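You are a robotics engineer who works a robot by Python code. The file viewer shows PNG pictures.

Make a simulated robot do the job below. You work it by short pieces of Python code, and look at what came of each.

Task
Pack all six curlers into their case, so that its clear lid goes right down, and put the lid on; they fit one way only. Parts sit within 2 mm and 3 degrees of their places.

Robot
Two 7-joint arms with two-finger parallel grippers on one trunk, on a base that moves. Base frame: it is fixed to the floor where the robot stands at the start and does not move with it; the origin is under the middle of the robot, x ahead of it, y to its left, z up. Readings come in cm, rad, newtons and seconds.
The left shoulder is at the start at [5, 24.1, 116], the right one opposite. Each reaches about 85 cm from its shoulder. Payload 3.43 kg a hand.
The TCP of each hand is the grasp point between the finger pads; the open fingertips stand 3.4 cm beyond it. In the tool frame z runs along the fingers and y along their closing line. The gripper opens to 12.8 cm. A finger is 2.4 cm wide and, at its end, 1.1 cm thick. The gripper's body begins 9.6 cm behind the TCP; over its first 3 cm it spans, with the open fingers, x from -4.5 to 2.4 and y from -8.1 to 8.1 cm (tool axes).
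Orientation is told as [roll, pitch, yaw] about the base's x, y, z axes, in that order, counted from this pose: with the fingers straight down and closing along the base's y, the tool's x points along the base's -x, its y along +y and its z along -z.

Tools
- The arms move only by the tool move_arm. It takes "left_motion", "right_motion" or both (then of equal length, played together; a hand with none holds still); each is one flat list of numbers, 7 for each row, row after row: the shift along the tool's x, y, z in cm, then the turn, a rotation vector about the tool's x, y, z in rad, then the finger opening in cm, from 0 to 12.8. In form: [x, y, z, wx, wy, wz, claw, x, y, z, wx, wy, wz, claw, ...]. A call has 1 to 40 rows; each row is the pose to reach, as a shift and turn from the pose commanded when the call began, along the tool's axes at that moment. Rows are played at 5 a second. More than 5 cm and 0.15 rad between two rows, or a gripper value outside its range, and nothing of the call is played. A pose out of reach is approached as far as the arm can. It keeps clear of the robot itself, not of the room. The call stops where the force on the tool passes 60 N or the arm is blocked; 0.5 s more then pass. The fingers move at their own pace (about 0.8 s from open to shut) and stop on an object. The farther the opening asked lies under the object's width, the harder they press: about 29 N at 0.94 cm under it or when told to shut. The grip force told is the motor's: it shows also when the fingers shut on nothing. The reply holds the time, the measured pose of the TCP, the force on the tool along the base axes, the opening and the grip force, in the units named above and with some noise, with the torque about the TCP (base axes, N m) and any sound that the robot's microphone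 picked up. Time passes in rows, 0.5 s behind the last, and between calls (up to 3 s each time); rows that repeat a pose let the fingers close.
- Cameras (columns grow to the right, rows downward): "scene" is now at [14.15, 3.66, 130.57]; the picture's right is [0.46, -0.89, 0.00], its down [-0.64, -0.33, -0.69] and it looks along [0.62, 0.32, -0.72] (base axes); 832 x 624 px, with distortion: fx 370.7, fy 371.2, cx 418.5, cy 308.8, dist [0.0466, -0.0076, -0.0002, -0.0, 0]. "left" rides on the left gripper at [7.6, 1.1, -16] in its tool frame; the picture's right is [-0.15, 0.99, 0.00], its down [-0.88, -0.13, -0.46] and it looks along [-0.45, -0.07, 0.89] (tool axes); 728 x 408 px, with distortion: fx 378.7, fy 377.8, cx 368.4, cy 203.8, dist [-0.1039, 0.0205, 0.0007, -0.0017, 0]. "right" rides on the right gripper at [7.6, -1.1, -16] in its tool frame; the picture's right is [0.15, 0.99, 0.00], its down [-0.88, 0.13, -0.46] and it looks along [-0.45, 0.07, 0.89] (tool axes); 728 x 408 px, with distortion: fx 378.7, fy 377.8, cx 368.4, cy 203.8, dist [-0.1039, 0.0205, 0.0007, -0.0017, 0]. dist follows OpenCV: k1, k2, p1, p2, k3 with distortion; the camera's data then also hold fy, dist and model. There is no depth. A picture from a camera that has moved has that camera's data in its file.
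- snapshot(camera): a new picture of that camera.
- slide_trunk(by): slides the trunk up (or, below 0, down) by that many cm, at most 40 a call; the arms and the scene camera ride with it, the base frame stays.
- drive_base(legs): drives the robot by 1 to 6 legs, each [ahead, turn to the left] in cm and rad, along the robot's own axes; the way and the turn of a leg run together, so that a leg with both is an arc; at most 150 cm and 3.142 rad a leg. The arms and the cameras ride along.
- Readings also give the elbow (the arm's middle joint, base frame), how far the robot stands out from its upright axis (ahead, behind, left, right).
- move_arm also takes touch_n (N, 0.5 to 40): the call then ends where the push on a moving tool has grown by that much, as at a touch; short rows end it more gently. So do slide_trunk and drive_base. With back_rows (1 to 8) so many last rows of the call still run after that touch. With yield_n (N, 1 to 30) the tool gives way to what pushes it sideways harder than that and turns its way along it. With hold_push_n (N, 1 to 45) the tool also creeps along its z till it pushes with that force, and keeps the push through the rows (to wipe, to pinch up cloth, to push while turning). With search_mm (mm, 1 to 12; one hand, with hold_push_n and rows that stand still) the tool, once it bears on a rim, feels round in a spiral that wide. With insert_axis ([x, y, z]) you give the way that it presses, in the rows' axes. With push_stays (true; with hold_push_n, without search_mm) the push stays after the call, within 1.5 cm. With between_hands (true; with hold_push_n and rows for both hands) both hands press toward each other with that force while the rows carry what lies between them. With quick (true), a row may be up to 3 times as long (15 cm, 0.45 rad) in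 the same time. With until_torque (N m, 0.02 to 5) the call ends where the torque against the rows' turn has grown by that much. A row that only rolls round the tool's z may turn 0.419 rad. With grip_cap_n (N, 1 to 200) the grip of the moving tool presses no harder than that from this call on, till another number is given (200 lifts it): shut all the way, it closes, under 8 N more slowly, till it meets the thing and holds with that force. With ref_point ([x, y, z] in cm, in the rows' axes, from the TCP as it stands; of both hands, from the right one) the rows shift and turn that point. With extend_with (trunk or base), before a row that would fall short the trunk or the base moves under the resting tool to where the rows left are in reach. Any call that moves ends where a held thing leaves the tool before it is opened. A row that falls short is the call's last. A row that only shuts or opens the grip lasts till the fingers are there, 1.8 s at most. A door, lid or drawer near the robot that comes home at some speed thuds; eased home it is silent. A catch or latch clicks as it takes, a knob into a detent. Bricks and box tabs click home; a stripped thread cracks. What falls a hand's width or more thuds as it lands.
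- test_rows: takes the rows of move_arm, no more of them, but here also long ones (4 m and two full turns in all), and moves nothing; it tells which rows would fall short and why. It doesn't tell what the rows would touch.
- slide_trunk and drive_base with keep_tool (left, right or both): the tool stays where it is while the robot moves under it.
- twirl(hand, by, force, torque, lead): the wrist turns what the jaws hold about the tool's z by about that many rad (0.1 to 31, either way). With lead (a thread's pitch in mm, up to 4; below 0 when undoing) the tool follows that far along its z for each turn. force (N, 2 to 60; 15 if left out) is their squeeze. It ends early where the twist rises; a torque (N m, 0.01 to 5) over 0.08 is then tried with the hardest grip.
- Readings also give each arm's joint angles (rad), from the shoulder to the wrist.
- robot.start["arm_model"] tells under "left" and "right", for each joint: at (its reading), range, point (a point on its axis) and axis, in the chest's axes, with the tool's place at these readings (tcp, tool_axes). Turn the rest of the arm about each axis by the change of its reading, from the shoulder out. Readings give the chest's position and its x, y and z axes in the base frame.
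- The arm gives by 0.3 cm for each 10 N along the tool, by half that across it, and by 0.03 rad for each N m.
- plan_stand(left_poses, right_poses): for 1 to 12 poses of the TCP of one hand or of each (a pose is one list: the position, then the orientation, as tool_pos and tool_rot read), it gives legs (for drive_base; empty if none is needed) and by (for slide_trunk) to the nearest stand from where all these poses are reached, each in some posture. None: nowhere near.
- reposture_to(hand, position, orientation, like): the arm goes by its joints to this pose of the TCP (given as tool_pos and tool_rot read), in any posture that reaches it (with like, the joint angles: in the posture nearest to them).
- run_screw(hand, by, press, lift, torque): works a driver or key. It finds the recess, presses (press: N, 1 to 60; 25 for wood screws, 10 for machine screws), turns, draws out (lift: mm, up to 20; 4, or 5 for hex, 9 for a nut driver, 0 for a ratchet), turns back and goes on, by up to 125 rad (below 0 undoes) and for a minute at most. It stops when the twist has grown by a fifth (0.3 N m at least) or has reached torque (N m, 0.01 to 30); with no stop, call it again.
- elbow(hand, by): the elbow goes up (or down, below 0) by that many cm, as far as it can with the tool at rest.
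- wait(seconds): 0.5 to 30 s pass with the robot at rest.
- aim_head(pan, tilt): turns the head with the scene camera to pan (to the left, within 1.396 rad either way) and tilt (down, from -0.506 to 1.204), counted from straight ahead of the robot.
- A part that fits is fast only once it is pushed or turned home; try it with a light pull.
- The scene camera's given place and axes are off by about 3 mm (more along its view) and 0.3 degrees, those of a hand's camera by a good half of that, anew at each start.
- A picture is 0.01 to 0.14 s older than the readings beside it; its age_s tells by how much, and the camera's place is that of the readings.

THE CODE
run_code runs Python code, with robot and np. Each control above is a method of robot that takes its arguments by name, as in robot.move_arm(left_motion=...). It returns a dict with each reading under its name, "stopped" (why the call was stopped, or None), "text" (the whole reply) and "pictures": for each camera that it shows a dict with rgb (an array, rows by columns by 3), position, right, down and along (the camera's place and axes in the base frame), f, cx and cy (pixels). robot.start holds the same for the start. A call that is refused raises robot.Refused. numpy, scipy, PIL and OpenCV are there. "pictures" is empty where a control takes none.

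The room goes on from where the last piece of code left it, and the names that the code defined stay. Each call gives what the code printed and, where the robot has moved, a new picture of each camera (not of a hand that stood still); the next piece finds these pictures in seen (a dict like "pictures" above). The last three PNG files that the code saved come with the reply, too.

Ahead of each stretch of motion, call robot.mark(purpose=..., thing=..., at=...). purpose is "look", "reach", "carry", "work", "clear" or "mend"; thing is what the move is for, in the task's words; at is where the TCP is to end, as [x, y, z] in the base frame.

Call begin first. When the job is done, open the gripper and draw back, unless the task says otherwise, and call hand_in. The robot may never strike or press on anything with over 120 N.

Request:
begin()

```text
The code runs in /workdir/runs/start0.
time_s: 0.0
left_tool_pos: [37.6, 49.88, 115.78]
left_tool_rot: [0.0, 0.0, 0.002]
left_force: [0.4, 0.0, -0.7]
left_ft_torque: [0.01, 0.04, -0.03]
left_width: 12.79
left_grip_force: 0.1
left_joint angles: [-0.098, 2.1, 0.316, 1.485, 2.091, -1.791, 0.086]
left_elbow: [8.6, 50.63, 132.12]
right_tool_pos: [37.13, 2.59, 115.21]
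right_tool_rot: [0.002, 0.0, -0.001]
right_force: [0.4, -0.2, -0.5]
right_ft_torque: [0.0, 0.05, -0.01]
right_width: 12.78
right_grip_force: 0.1
right_joint angles: [1.911, 0.086, -1.22, 1.485, -1.239, 1.957, -1.614]
right_elbow: [34.14, -25.12, 126.91]
trunk travel left (down, up): [-33.1, 7.0]
robot x, y, heading: [0.08, -0.15, 0.0]
stands out: [42.1, 28.0, 57.9, 31.1]
chest position: [-0.02, 0.06, 115.98]
chest axes: [[1.0, 0.0, 0.0], [0.0, 1.0, 0.0], [0.0, 0.0, 1.0]]
head pan, tilt: [0.473, 0.806]
at 0 s; pictures: scene, right, left
```

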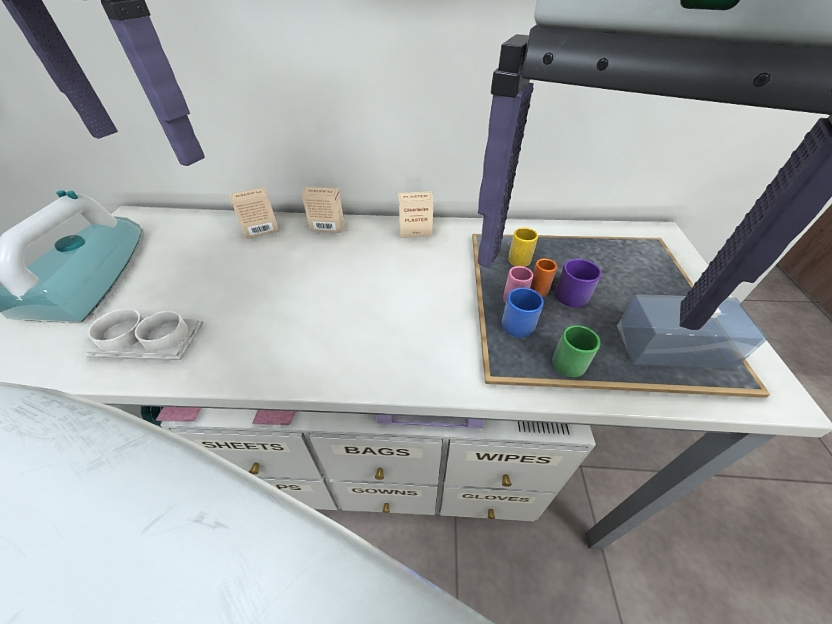

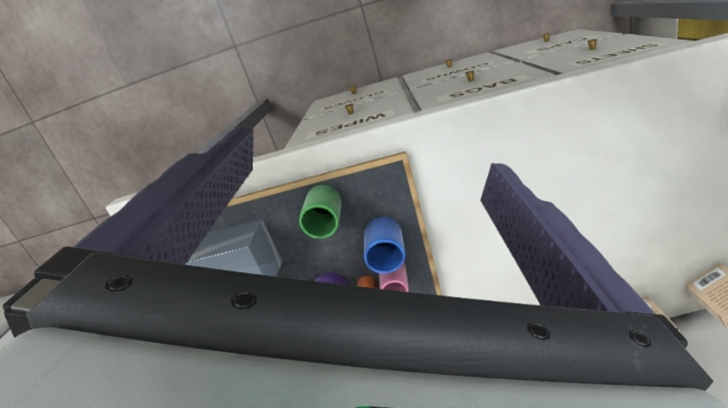

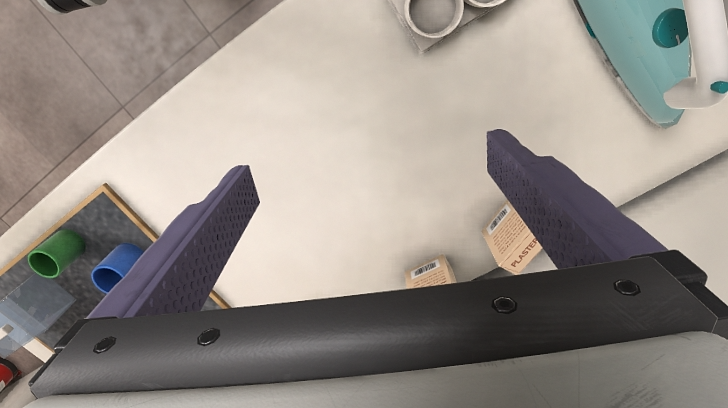

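```python
import pickle, cv2
from PIL import Image
s=robot.start
print(s.keys())
for k,v in s['pictures'].items():
    print(k,{a:(b if a!='rgb' else b.shape) for a,b in v.items()})
print(s['arm_model'])
def crop(p,box,sc,name):
    im=Image.fromarray(p['rgb']).crop(box)
    im=im.resize((int(im.width*sc),int(im.height*sc)),Image.LANCZOS); im.save(name)
crop(s['pictures']['scene'],(460,200,800,420),4,'a.png')
crop(s['pictures']['right'],(170,130,470,320),4,'b.png')
crop(s['pictures']['left'],(0,170,200,408),4,'c.png')
```

```text
dict_keys(['stopped', 'text', 'time_s', 'left_tool_pos', 'left_tool_rot', 'left_force', 'left_ft_torque', 'left_width', 'left_grip_force', 'left_joint angles', 'left_elbow', 'right_tool_pos', 'right_tool_rot', 'right_force', 'right_ft_torque', 'right_width', 'right_grip_force', 'right_joint angles', 'right_elbow', 'trunk travel left (down, up)', 'robot x, y, heading', 'stands out', 'chest position', 'chest axes', 'head pan, tilt', 'pictures', 'arm_model'])
scene {'position': array([ 14.15,   3.66, 130.57]), 'right': array([ 0.4557, -0.8901,  0.    ]), 'down': array([-0.643 , -0.3292, -0.6915]), 'along': array([ 0.6156,  0.3151, -0.7223]), 'f': 370.7, 'cx': 418.5, 'cy': 308.8, 'fy': 371.2, 'dist': array([ 0.0466, -0.0076, -0.0002, -0.    ,  0.    ]), 'model': 'radial', 'age_s': 0.09, 'rgb': (624, 832, 3)}
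right {'position': array([ 29.59,   1.42, 131.08]), 'right': array([-1.463e-01,  9.892e-01, -3.000e-04]), 'down': array([0.8805, 0.1304, 0.4558]), 'along': array([ 0.4508,  0.0665, -0.8901]), 'f': 378.7, 'cx': 368.4, 'cy': 203.8, 'fy': 377.8, 'dist': array([-0.1039,  0.0205,  0.0007, -0.0017,  0.    ]), 'model': 'radial', 'age_s': 0.091, 'rgb': (408, 728, 3)}
left {'position': array([ 29.99,  50.94, 131.62]), 'right': array([ 1.440e-01,  9.896e-01, -3.000e-04]), 'down': array([ 0.8801, -0.1279,  0.4571]), 'along': array([ 0.4523, -0.066 , -0.8895]), 'f': 378.7, 'cx': 368.4, 'cy': 203.8, 'fy': 377.8, 'dist': array([-0.1039,  0.0205,  0.0007, -0.0017,  0.    ]), 'model': 'radial', 'age_s': 0.092, 'rgb': (408, 728, 3)}
{'left': {'at': [-0.09721, 2.09998, 0.31678, 1.48493, 2.09143, -1.78984, 0.08604], 'range': [[-1.15192, 2.96706], [-0.40143, 2.56563], [-2.56563, 2.56563], [0.03491, 2.51327], [-2.86234, 2.86234], [-2.00713, 2.00713], [-3.00197, 3.00197]], 'point': [[5.0, 17.68, 0.0], [5.0, 24.12, 0.0], [5.46, 32.14, 4.67], [8.46, 50.56, 15.93], [17.73, 51.51, 18.99], [37.57, 49.83, 23.43], [37.57, 49.83, 17.93]], 'axis': [[0.0, -1.0, 0.0], [0.9953, 0.0, -0.097], [-0.049, -0.8632, -0.5025], [0.2304, 0.4797, -0.8466], [-0.9725, 0.0826, -0.2179], [-0.0846, -0.9964, -0.0001], [-0.0006, 0.0, 1.0]], 'slides': [False, False, False, False, False, False, False], 'tcp': [37.58, 49.83, -0.17], 'tool_axes': [[-1.0, -0.0013, -0.0006], [-0.0013, 1.0, 0.0], [0.0006, 0.0, -1.0]]}, 'right': {'at': [1.91183, 0.08482, -1.22068, 1.48493, -1.23866, 1.95669, -1.6153], 'range': [[-1.15192, 2.96706], [-0.40143, 2.56563], [-2.56563, 2.56563], [0.03491, 2.51327], [-2.86234, 2.86234], [-2.00713, 2.00713], [-3.00197, 3.00197]], 'point': [[5.0, -17.67, 0.0], [5.0, -24.11, 0.0], [13.73, -24.9, 3.1], [34.03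, -24.87, 11.03], [36.3, -16.32, 15.26], [37.14, 2.56, 22.95], [37.14, 2.56, 17.45]], 'axis': [[0.0, -1.0, 0.0], [0.3344, 0.0, -0.9424], [0.939, -0.0848, 0.3332], [-0.3415, -0.3418, 0.8755], [0.0411, 0.9252, 0.3772], [-0.999, 0.0444, 0.0], [0.0, 0.0009, -1.0]], 'slides': [False, False, False, False, False, False, False], 'tcp': [37.14, 2.58, -0.65], 'tool_axes': [[-1.0, -0.0001, 0.0], [-0.0001, 1.0, 0.0009], [0.0, 0.0009, -1.0]]}}
at 0 s; pictures: a.png, b.png, c.png
```

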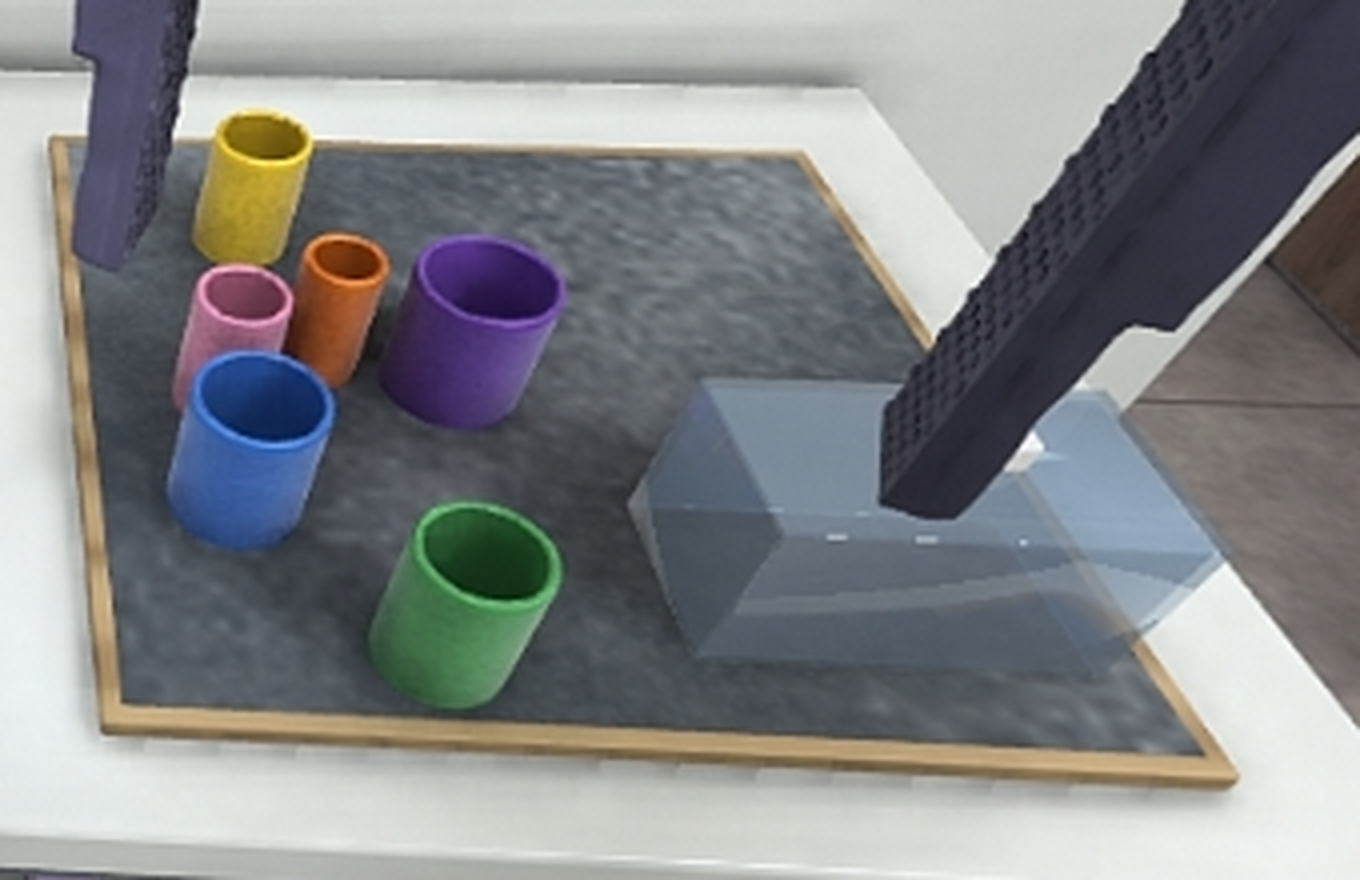

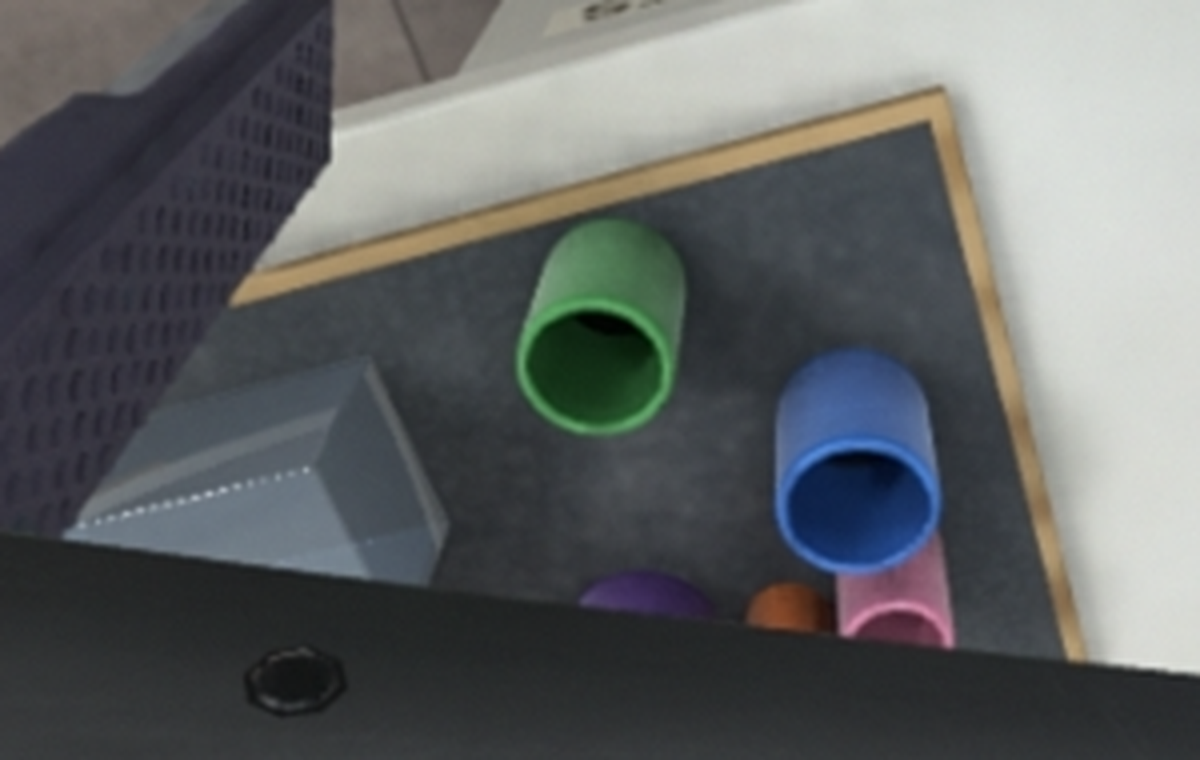

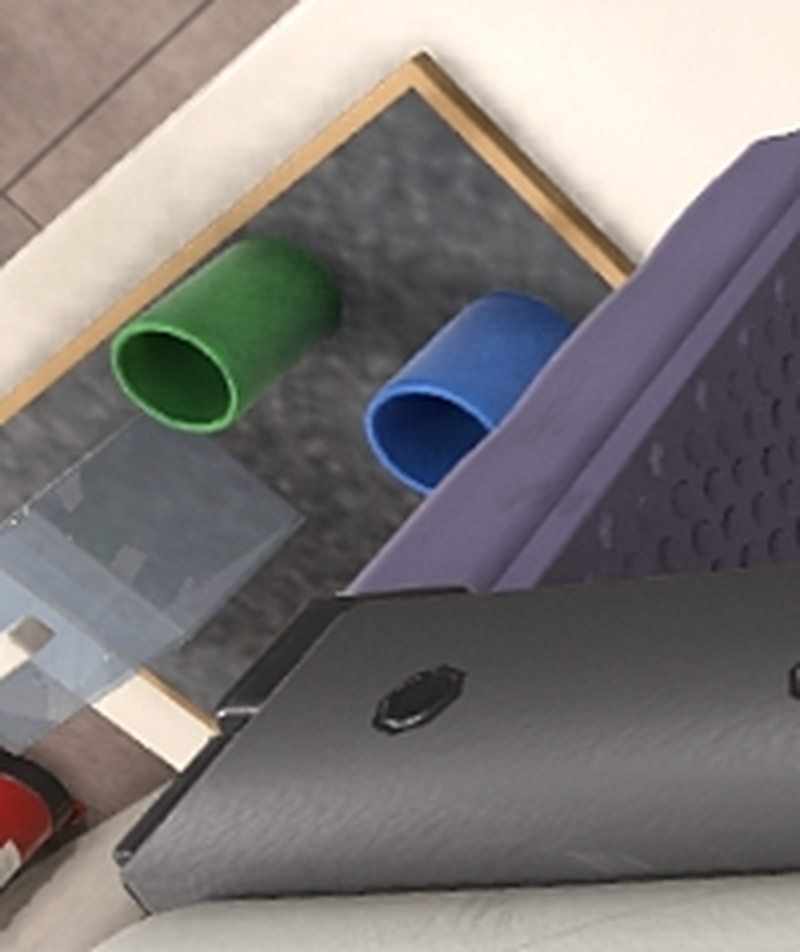

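```python
crop(s['pictures']['scene'],(70,290,220,380),8,'a.png')
crop(s['pictures']['left'],(370,0,530,70),8,'b.png')
def ray(p,uv):
    uv=np.asarray(uv,float).reshape(-1,1,2)
    K=np.array([[p['f'],0,p['cx']],[0,p['fy'],p['cy']],[0,0,1]])
    n=cv2.undistortPointsIter(uv,K,np.asarray(p['dist']),None,None,(cv2.TERM_CRITERIA_COUNT|cv2.TERM_CRITERIA_EPS,50,1e-9)).reshape(-1,2)
    d=n[:,:1]*p['right']+n[:,1:]*p['down']+p['along']
    return d/np.linalg.norm(d,axis=1,keepdims=True)
def proj(p,X):
    X=np.asarray(X,float).reshape(-1,3)-p['position']
    z=X@p['along']; x=X@p['right']/z; y=X@p['down']/z
    k1,k2,p1,p2,k3=p['dist']; r2=x*x+y*y
    g=1+k1*r2+k2*r2**2+k3*r2**3
    xd=x*g+2*p1*x*y+p2*(r2+2*x*x); yd=y*g+p1*(r2+2*y*y)+2*p2*x*y
    return np.c_[p['f']*xd+p['cx'],p['fy']*yd+p['cy']]
def onz(p,uv,z):
    d=ray(p,uv); t=(z-p['position'][2])/d[:,2]
    return p['position']+d*t[:,None]
def tri(obs):
    A=np.zeros((3,3));b=np.zeros(3)
    for p,uv in obs:
        d=ray(p,uv)[0]; M=np.eye(3)-np.outer(d,d); A+=M; b+=M@p['position']
    X=np.linalg.solve(A,b)
    return X,[np.round(proj(p,X)[0]-uv,1) for p,uv in obs]
P0=s['pictures']; S0,R0,L0=P0['scene'],P0['right'],P0['left']
np.set_printoptions(precision=3,suppress=True,linewidth=150)
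f=lambda x0,y0,u,v,sc=4:(x0+u/sc-.5,y0+v/sc-.5)
print('mat corner',tri([(S0,f(460,200,103,725)),(R0,f(170,130,943,90)),(L0,f(0,170,418,55))]))
print('green top',tri([(S0,f(460,200,487,557)),(R0,f(170,130,597,366)),(L0,f(0,170,176,375))]))
print('blue top',tri([(S0,f(460,200,263,399)),(R0,f(170,130,858,505))]))
print('case corner',tri([(S0,(202,321)),(L0,(421,53))]))
```

```text
mat corner (array([45.9  ,  8.846, 82.601]), [array([-1.1,  1.7]), array([-0.1,  1.8]), array([-0.8,  0.4])])
green top (array([54.404, -1.432, 89.223]), [array([-1.5,  1. ]), array([-0.8,  1.6]), array([-0.6, -0.1])])
blue top (array([57.052,  7.498, 90.942]), [array([ 0., -0.]), array([ 0., -0.])])
case corner (array([35.462, 56.668, 82.294]), [array([-1.4,  0.8]), array([-0.4,  2. ])])
at 0 s; pictures: a.png, b.png
```

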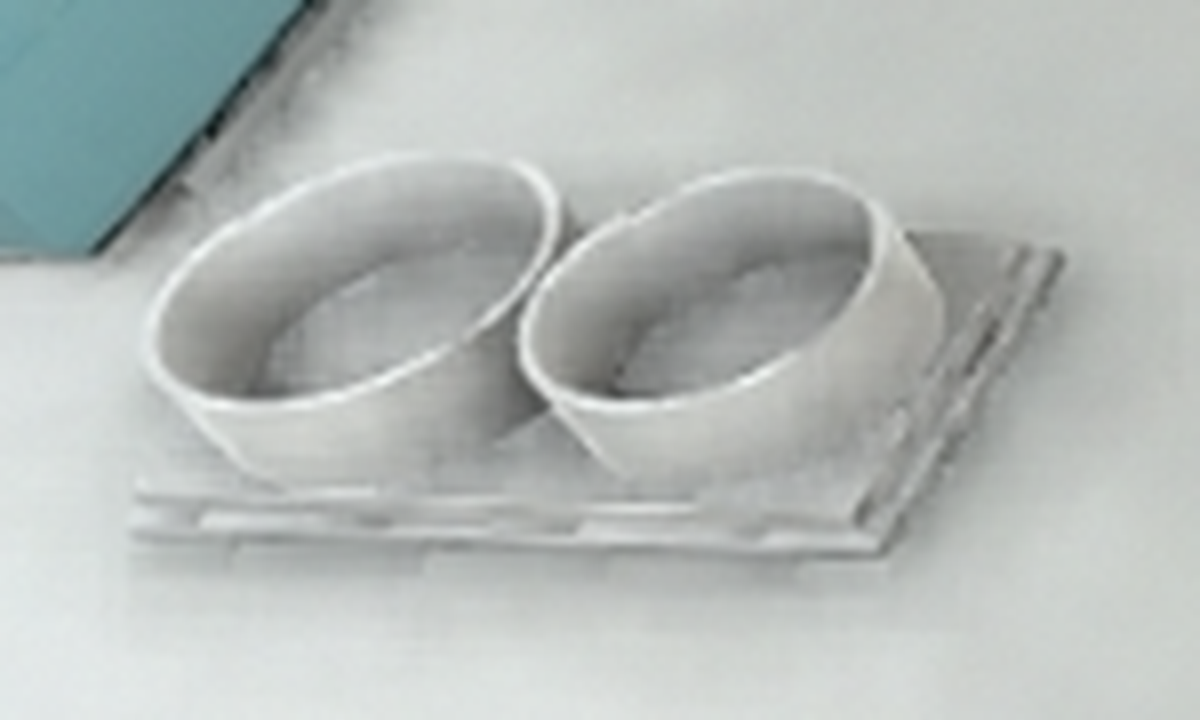

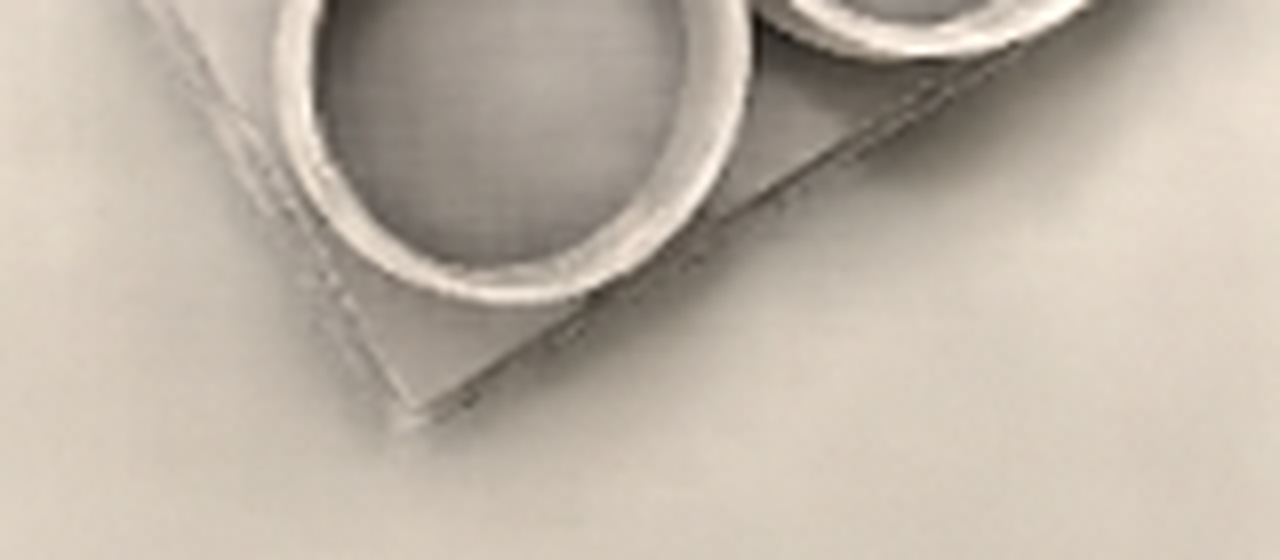

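```python
def ortho(p,z,x0,x1,y0,y1,sc,name=None,grid=5):
    H=int((x1-x0)*sc);W=int((y1-y0)*sc)
    xs=x1-(np.arange(H)+.5)/sc; ys=y1-(np.arange(W)+.5)/sc
    X,Y=np.meshgrid(xs,ys,indexing='ij')
    uv=proj(p,np.c_[X.ravel(),Y.ravel(),np.full(X.size,z)]).reshape(H,W,2).astype(np.float32)
    im=cv2.remap(np.ascontiguousarray(p['rgb']),uv[...,0],uv[...,1],cv2.INTER_CUBIC)
    im=np.clip(im,0,255).astype(np.uint8)
    if grid:
        for x in np.arange(np.ceil(x0/grid)*grid,x1,grid):
            r=int((x1-x)*sc); cv2.line(im,(0,r),(W,r),(255,0,0),1); cv2.putText(im,f'{x:g}',(2,r-2),0,.4,(255,0,0),1)
        for y in np.arange(np.ceil(y0/grid)*grid,y1,grid):
            c=int((y1-y)*sc); cv2.line(im,(c,0),(c,H),(255,0,0),1); cv2.putText(im,f'{y:g}',(c+2,12),0,.4,(255,0,0),1)
    if name: Image.fromarray(im).save(name)
    return im
ortho(S0,82,0,110,-45,110,8,'a.png',10)
for n,uv in dict(FL=(80,395),FR=(831,428),BR=(676,222),BL=(120,206)).items(): print(n,onz(S0,uv,82))
for n,uv in dict(y=(263,136),p=(245,292),o=(344,258),v=(489,278),b=(263,399),g=(487,557)).items(): print(n,onz(S0,f(460,200,*uv),89.1))
for uv in [(355,283),(705,290)]: print(onz(S0,f(70,290,*uv,8),85))
for uv in [(130,530),(880,548),(1060,255)]: print(onz(S0,f(70,290,*uv,8),82.3))
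```

```text
FL [[17.931 60.518 82.   ]]
FR [[ 61.063 -34.441  82.   ]]
BR [[106.473 -14.813  82.   ]]
BL [[ 53.27  103.355  82.   ]]
y [[76.463 12.669 89.1  ]]
p [[65.021 10.157 89.1  ]]
o [[69.147  6.998 89.1  ]]
v [[70.569  1.207 89.1  ]]
b [[59.046  7.673 89.1  ]]
g [[54.811 -1.599 89.1  ]]
[[27.714 65.116 85.   ]]
[[30.636 58.96  85.   ]]
[[22.526 66.409 82.3  ]]
[[28.604 53.327 82.3  ]]
[[35.635 56.528 82.3  ]]
at 0 s; pictures: a.png
```

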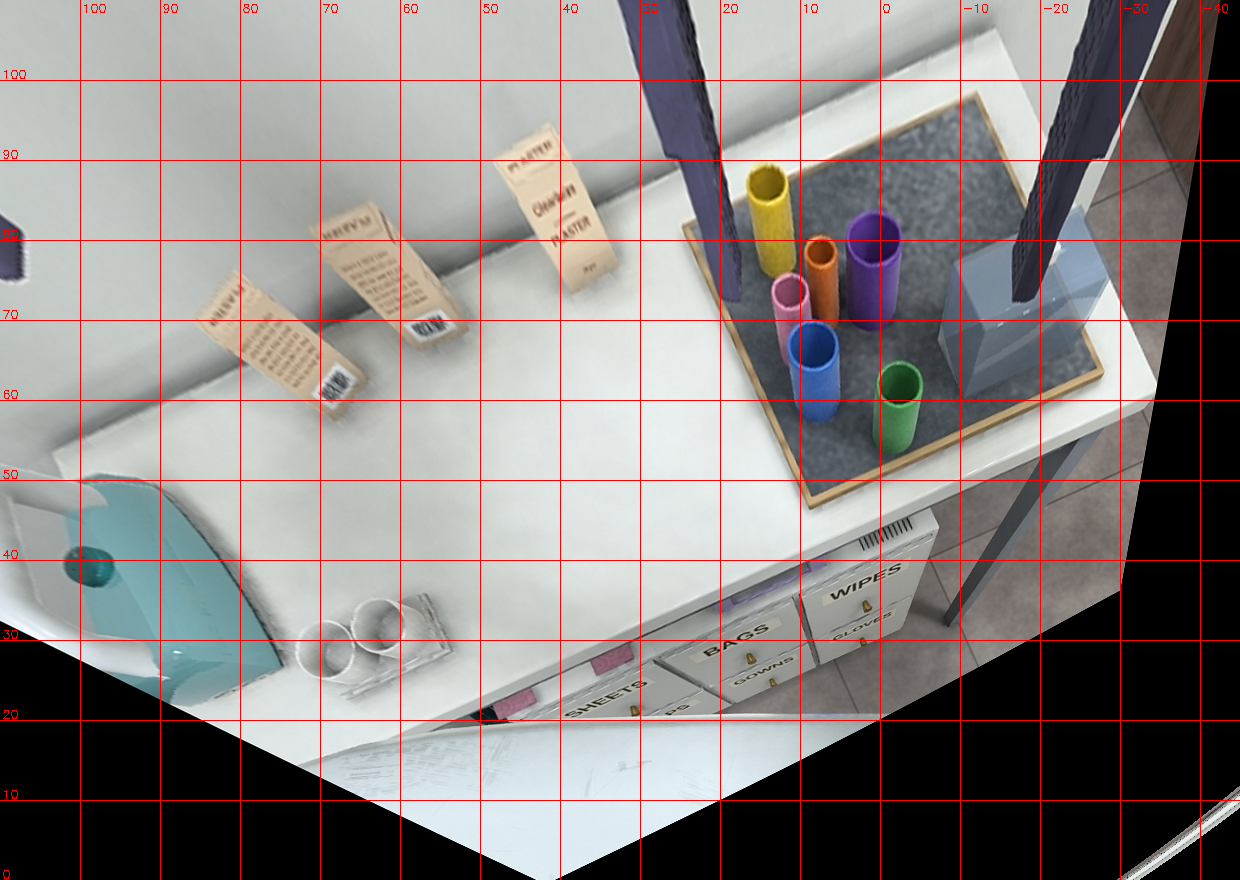

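```python
from scipy.spatial.transform import Rotation as Rot
from scipy.optimize import least_squares
AM=s['arm_model']
T0=np.diag([-1.,1,-1])
def Rtool(rpy): return Rot.from_euler('xyz',rpy).as_matrix()@T0
def fk(h,q,full=False):
    m=AM[h]; R=np.eye(3); t=np.zeros(3); pts=[]
    for i in range(7):
        a=np.array(m['axis'][i]);a=a/np.linalg.norm(a); p=np.array(m['point'][i])
        pts.append(R@p+t)
        Ri=Rot.from_rotvec(a*(q[i]-m['at'][i])).as_matrix()
        t=R@(p-Ri@p)+t; R=R@Ri
    P=R@np.array(m['tcp'])+t; RR=R@np.array(m['tool_axes']).T
    return (P,RR,np.array(pts)) if full else (P,RR)
m=AM['left']
for q4 in [0.035,0.2,0.4,0.6,0.8,1.0,1.2,1.485]:
    q=np.array(m['at']);q[3]=q4
    P,RR,pts=fk('left',q,True); print(q4,np.linalg.norm(pts[5]-pts[1]))
poses=[[27.7,65.1,89,0,0,1.0],[27.7,65.1,102,0,0,1.0],[76.5,12.7,89,0,0,0],[76.5,12.7,100,0,0,0],[67,-16,93,0,0,-0.5],[67,-16,103,0,0,-0.5],[55,-1.6,89,0,0,0]]
r=robot.plan_stand(left_poses=poses); print(r)
print('knob',tri([(S0,f(460,200,1020,440)),(L0,f(0,170,15,640))]))
for uv in [(697,655),(1095,672),(630,505)]: print(onz(S0,f(460,200,*uv),82.5))
for uv in [(706,380),(1105,392),(1225,552),(783,535)]: print(onz(S0,f(460,200,*uv),90))
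```

```text
0.035 61.06062337877045
0.2 61.094439960078
0.4 60.57860004543443
0.6 59.45764447453713
0.8 57.74278308239552
1.0 55.45116640756153
1.2 52.605716471863694
1.485 47.65129798318448
{'stopped': None, 'text': 'legs: [[15.0, 0.0], [0.0, -0.524]]\nby: 0.0', 'legs': [[15.0, 0.0], [0.0, -0.524]], 'by': 0.0, 'pictures': {}}
knob (array([ 66.494, -16.768,  90.461]), [array([-4.3,  4.8]), array([-2.7,  5. ])])
[[ 59.942 -10.463  82.5  ]]
[[ 65.935 -23.604  82.5  ]]
[[66.943 -7.217 82.5  ]]
[[66.804 -7.242 90.   ]]
[[ 72.738 -20.369  90.   ]]
[[ 65.533 -23.407  90.   ]]
[[ 59.632 -10.356  90.   ]]
at 0 s; pictures: scene
```

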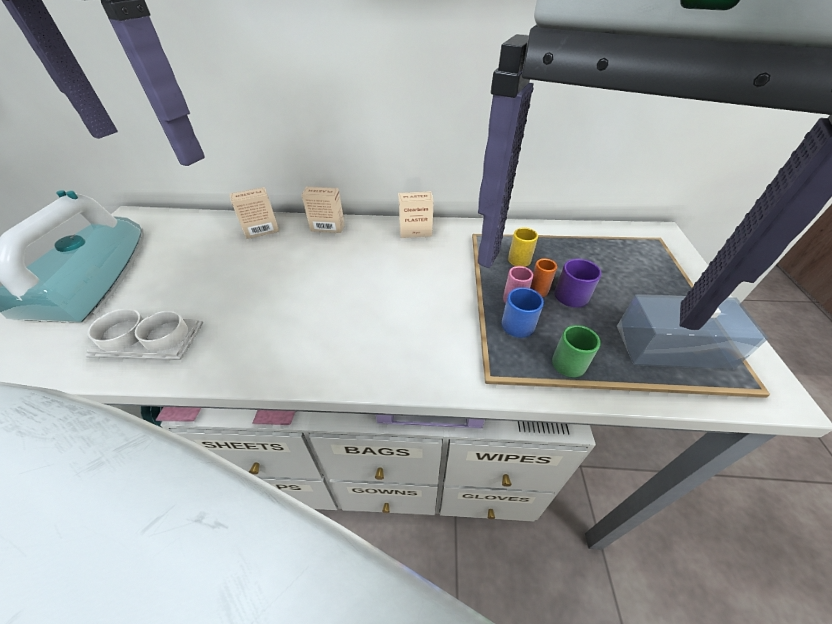

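```python
n=np.array([0.910,0.413,0]); tt=np.array([-0.413,0.910,0])
for nm,uv,z in [('cab BR',(538,520),0),('cab BL',(337,510),0),('leg',(590,546),0)]:
    X=onz(S0,uv,z)[0]; print(nm,X,X@n,X@tt)
for o in [[(S0,(507,481)),(R0,(350,109))],[(S0,(380,474)),(R0,(470,76))],[(S0,(492,514)),(R0,(353,90))]]:
    X,e=tri(o); print('knob',X,X@n,e)
def snap(cam,k=1):
    ps=[robot.snapshot(camera=cam)['pictures'][cam] for _ in range(k)]
    p=dict(ps[0]); p['rgbf']=np.mean([q['rgb'].astype(np.float32) for q in ps],0); p['rgb']=np.clip(p['rgbf']+.5,0,255).astype(np.uint8)
    for a in ['position','right','down','along']: p[a]=np.mean([q[a] for q in ps],0)
    p['all']=np.array([np.r_[q['position'],q['along']] for q in ps])
    return p
r=robot.snapshot(camera='left'); print({k:v for k,v in r.items() if k!='pictures'})
S1=snap('scene',4); L1=snap('left',4); print(L1['all'])
crop(S1,(490,220,620,385),7,'a.png')
```

```text
cab BR [ 61.296 -14.108   0.   ] 49.952852125875076 -38.15369949295103
cab BL [34.867 43.374  0.   ] 49.64269609745988 25.070609075422926
leg [ 61.721 -29.401   0.   ] 44.02326412422437 -52.24504425991513
knob [50.094 -0.029 43.399] 45.573936411637504 [array([-0.6, -0.5]), array([-0.6, -0.3])]
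knob [38.558 26.088 42.647] 45.86250973208175 [array([-0.1, -0.2]), array([-0.2, -0.1])]
knob [50.19  -0.15  18.793] 45.61082254553593 [array([-0.2, -0.2]), array([-0.2, -0.1])]
{'stopped': None, 'text': 'taken', 'taken': ''}
[[ 29.99   50.94  131.62    0.452  -0.066  -0.889]
 [ 29.99   50.94  131.62    0.452  -0.066  -0.889]
 [ 29.99   50.94  131.62    0.452  -0.066  -0.889]
 [ 29.99   50.94  131.62    0.452  -0.066  -0.889]]
at 0 s; pictures: a.png
```

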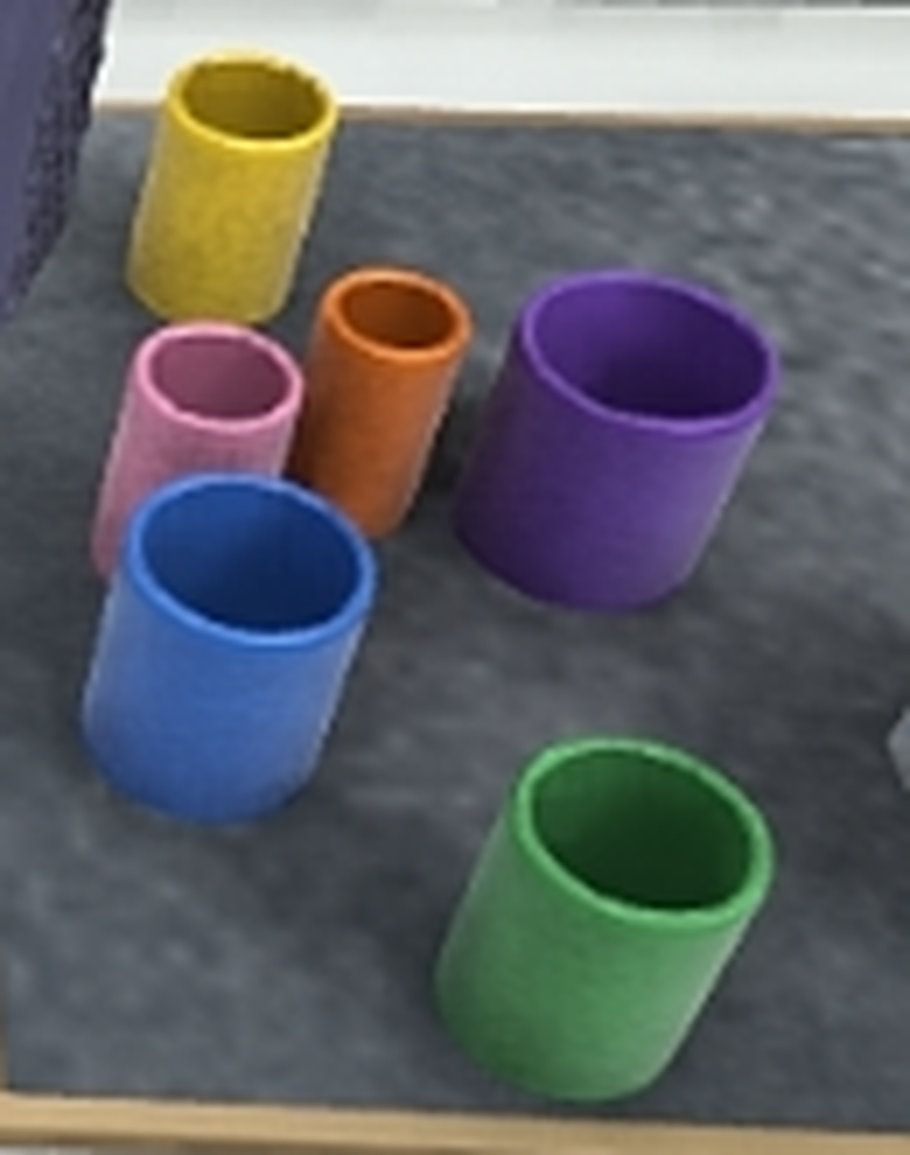

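```python
R1=snap('right',4)
robot.mark(purpose='reach',thing='curlers',at=[63.7,26.7,115.8])
last=robot.drive_base(legs=[[8.5,-0.45]])
print(last['text'])
```

```text
time_s: 2.0
left_tool_pos: [63.79, 26.44, 115.87]
left_tool_rot: [-0.001, 0.0, -0.452]
left_force: [0.4, -0.4, -0.3]
left_ft_torque: [0.04, 0.0, -0.02]
left_width: 12.79
left_grip_force: 0.1
left_joint angles: [-0.096, 2.1, 0.316, 1.484, 2.091, -1.791, 0.086]
left_elbow: [38.01, 39.68, 131.73]
right_tool_pos: [42.86, -15.86, 115.24]
right_tool_rot: [-0.001, 0.0, -0.454]
right_force: [0.0, -0.2, 0.2]
right_ft_torque: [0.03, 0.02, 0.02]
right_width: 12.78
right_grip_force: 0.0
right_joint angles: [1.911, 0.084, -1.22, 1.482, -1.239, 1.957, -1.618]
right_elbow: [28.18, -38.99, 126.81]
trunk travel left (down, up): [-33.1, 7.0]
robot x, y, heading: [8.1, -1.59, -0.452]
stands out: [42.1, 28.0, 58.0, 31.1]
chest position: [8.34, -1.9, 116.02]
chest axes: [[0.8989, -0.4381, -0.0002], [0.4381, 0.8989, 0.0002], [0.0001, -0.0003, 1.0]]
head pan, tilt: [0.473, 0.808]
at 2 s; pictures: scene, right, left
```

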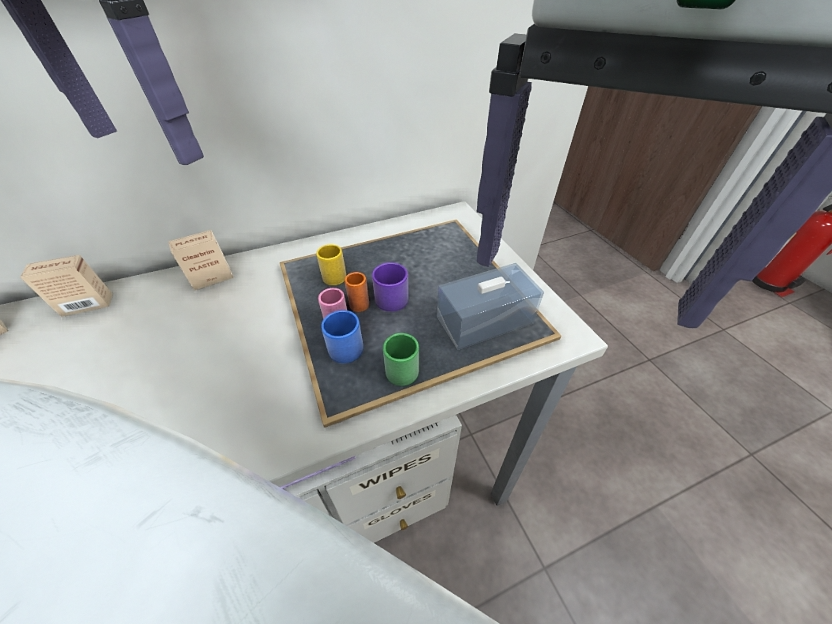

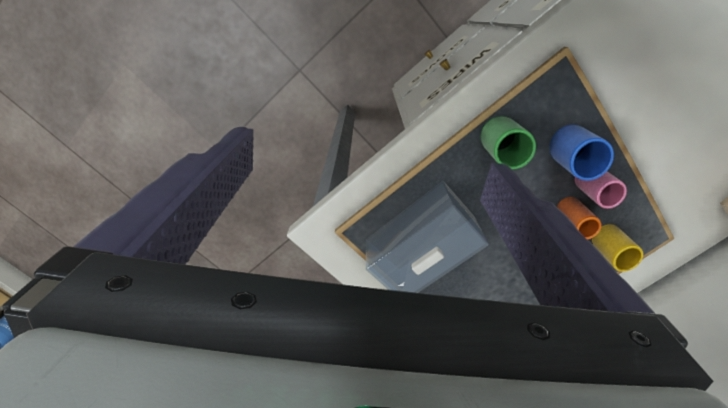

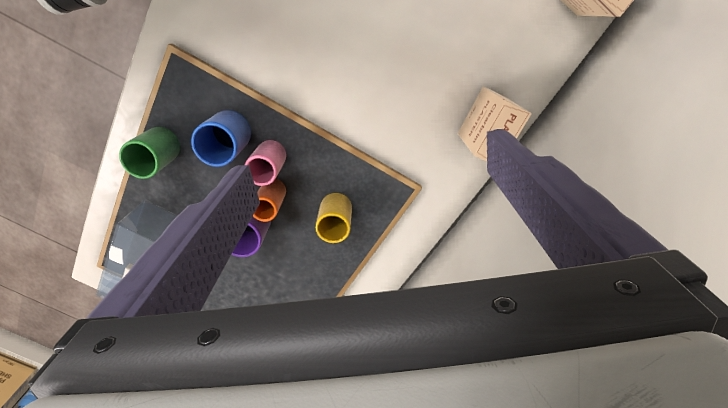

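```python
S2=snap('scene',4);L2=snap('left',4);R2=snap('right',4)
from scipy.ndimage import map_coordinates, gaussian_filter1d
def samp(p,uv,order=1):
    im=p.get('rgbf',None)
    if im is None: im=p['rgb'].astype(np.float32); p['rgbf']=im
    return np.stack([map_coordinates(im[...,c],[uv[...,1],uv[...,0]],order=order,mode='nearest') for c in range(3)],-1)
def circ(c,r,th,ax=None):
    c=np.asarray(c,float)
    if ax is None: e1,e2=np.array([1.,0,0]),np.array([0,1.,0])
    else:
        ax=np.asarray(ax)/np.linalg.norm(ax); e1=np.cross([0,1.,0],ax); e1/=np.linalg.norm(e1); e2=np.cross(ax,e1)
    return c+r*(np.cos(th)[:,None]*e1+np.sin(th)[:,None]*e2)
TH=np.linspace(0,2*np.pi,72,endpoint=False)
def overlay(p,box,sc,curves,name,pts=None,gain=None):
    src=p['rgb']
    if gain: src=np.clip((p['rgb'].astype(float)-gain[0])*255/(gain[1]-gain[0]),0,255).astype(np.uint8)
    im=Image.fromarray(src).crop(box); im=np.array(im.resize((int(im.width*sc),int(im.height*sc)),Image.BICUBIC))
    cols=[(255,0,0),(0,255,255),(0,255,0),(255,0,255),(255,255,0),(0,0,255)]
    for i,X in enumerate(curves):
        uv=(proj(p,X)-np.array(box[:2])+.5)*sc-.5
        for u in uv: cv2.circle(im,(int(round(u[0])),int(round(u[1]))),1,cols[i%6],-1)
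    if pts is not None:
        for u in (np.asarray(pts)-np.array(box[:2])+.5)*sc-.5: cv2.circle(im,(int(round(u[0])),int(round(u[1]))),1,(255,255,255),-1)
    if name: Image.fromarray(im).save(name)
    return im
tops=dict(green=[(S2,(401,345)),(L2,(138,160)),(R2,(516,150)),(S0,(581.3,338.8))],
 blue=[(S2,(341,323)),(L2,(213,145)),(R2,(593,159))],
 pink=[(S2,(331.5,296)),(L2,(260,170)),(R2,(612,194))],
 orange=[(S2,(356,278)),(L2,(263,209)),(R2,(589,227))],
 yellow=[(S2,(330,251)),(L2,(333,228)),(R2,(627.5,259))],
 purple=[(S2,(390,273)),(S0,(581.8,269))])
C={}
for k,o in tops.items():
    X,e=tri(o); print(k,X,e); C[k]=X
crop(S2,(300,230,560,400),5,'a.png'); crop(L2,(105,95,365,270),5,'b.png'); crop(R2,(350,100,660,300),4,'c.png')
```

```text
green [54.578 -1.54  89.388] [array([-1.4,  1.9]), array([-0.7,  1.3]), array([-0.5,  1.3]), array([-0.1, -0.4])]
blue [58.654  7.628 89.276] [array([-1.8,  1.6]), array([-0.9,  0.8]), array([-0.8,  2. ])]
pink [64.387 10.069 89.157] [array([-1.5,  1.7]), array([-0.8,  1.3]), array([-0.3,  1.5])]
orange [68.613  6.794 89.195] [array([-1.7,  2. ]), array([-1.,  1.]), array([-0.4,  2.3])]
yellow [76.063 12.463 89.015] [array([-1.3,  1.7]), array([-0.7,  1.2]), array([-0.1,  1.5])]
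purple [71.592  1.132 88.306] [array([-0.1, -0.2]), array([0.1, 0.2])]
at 2 s; pictures: a.png, b.png, c.png
```

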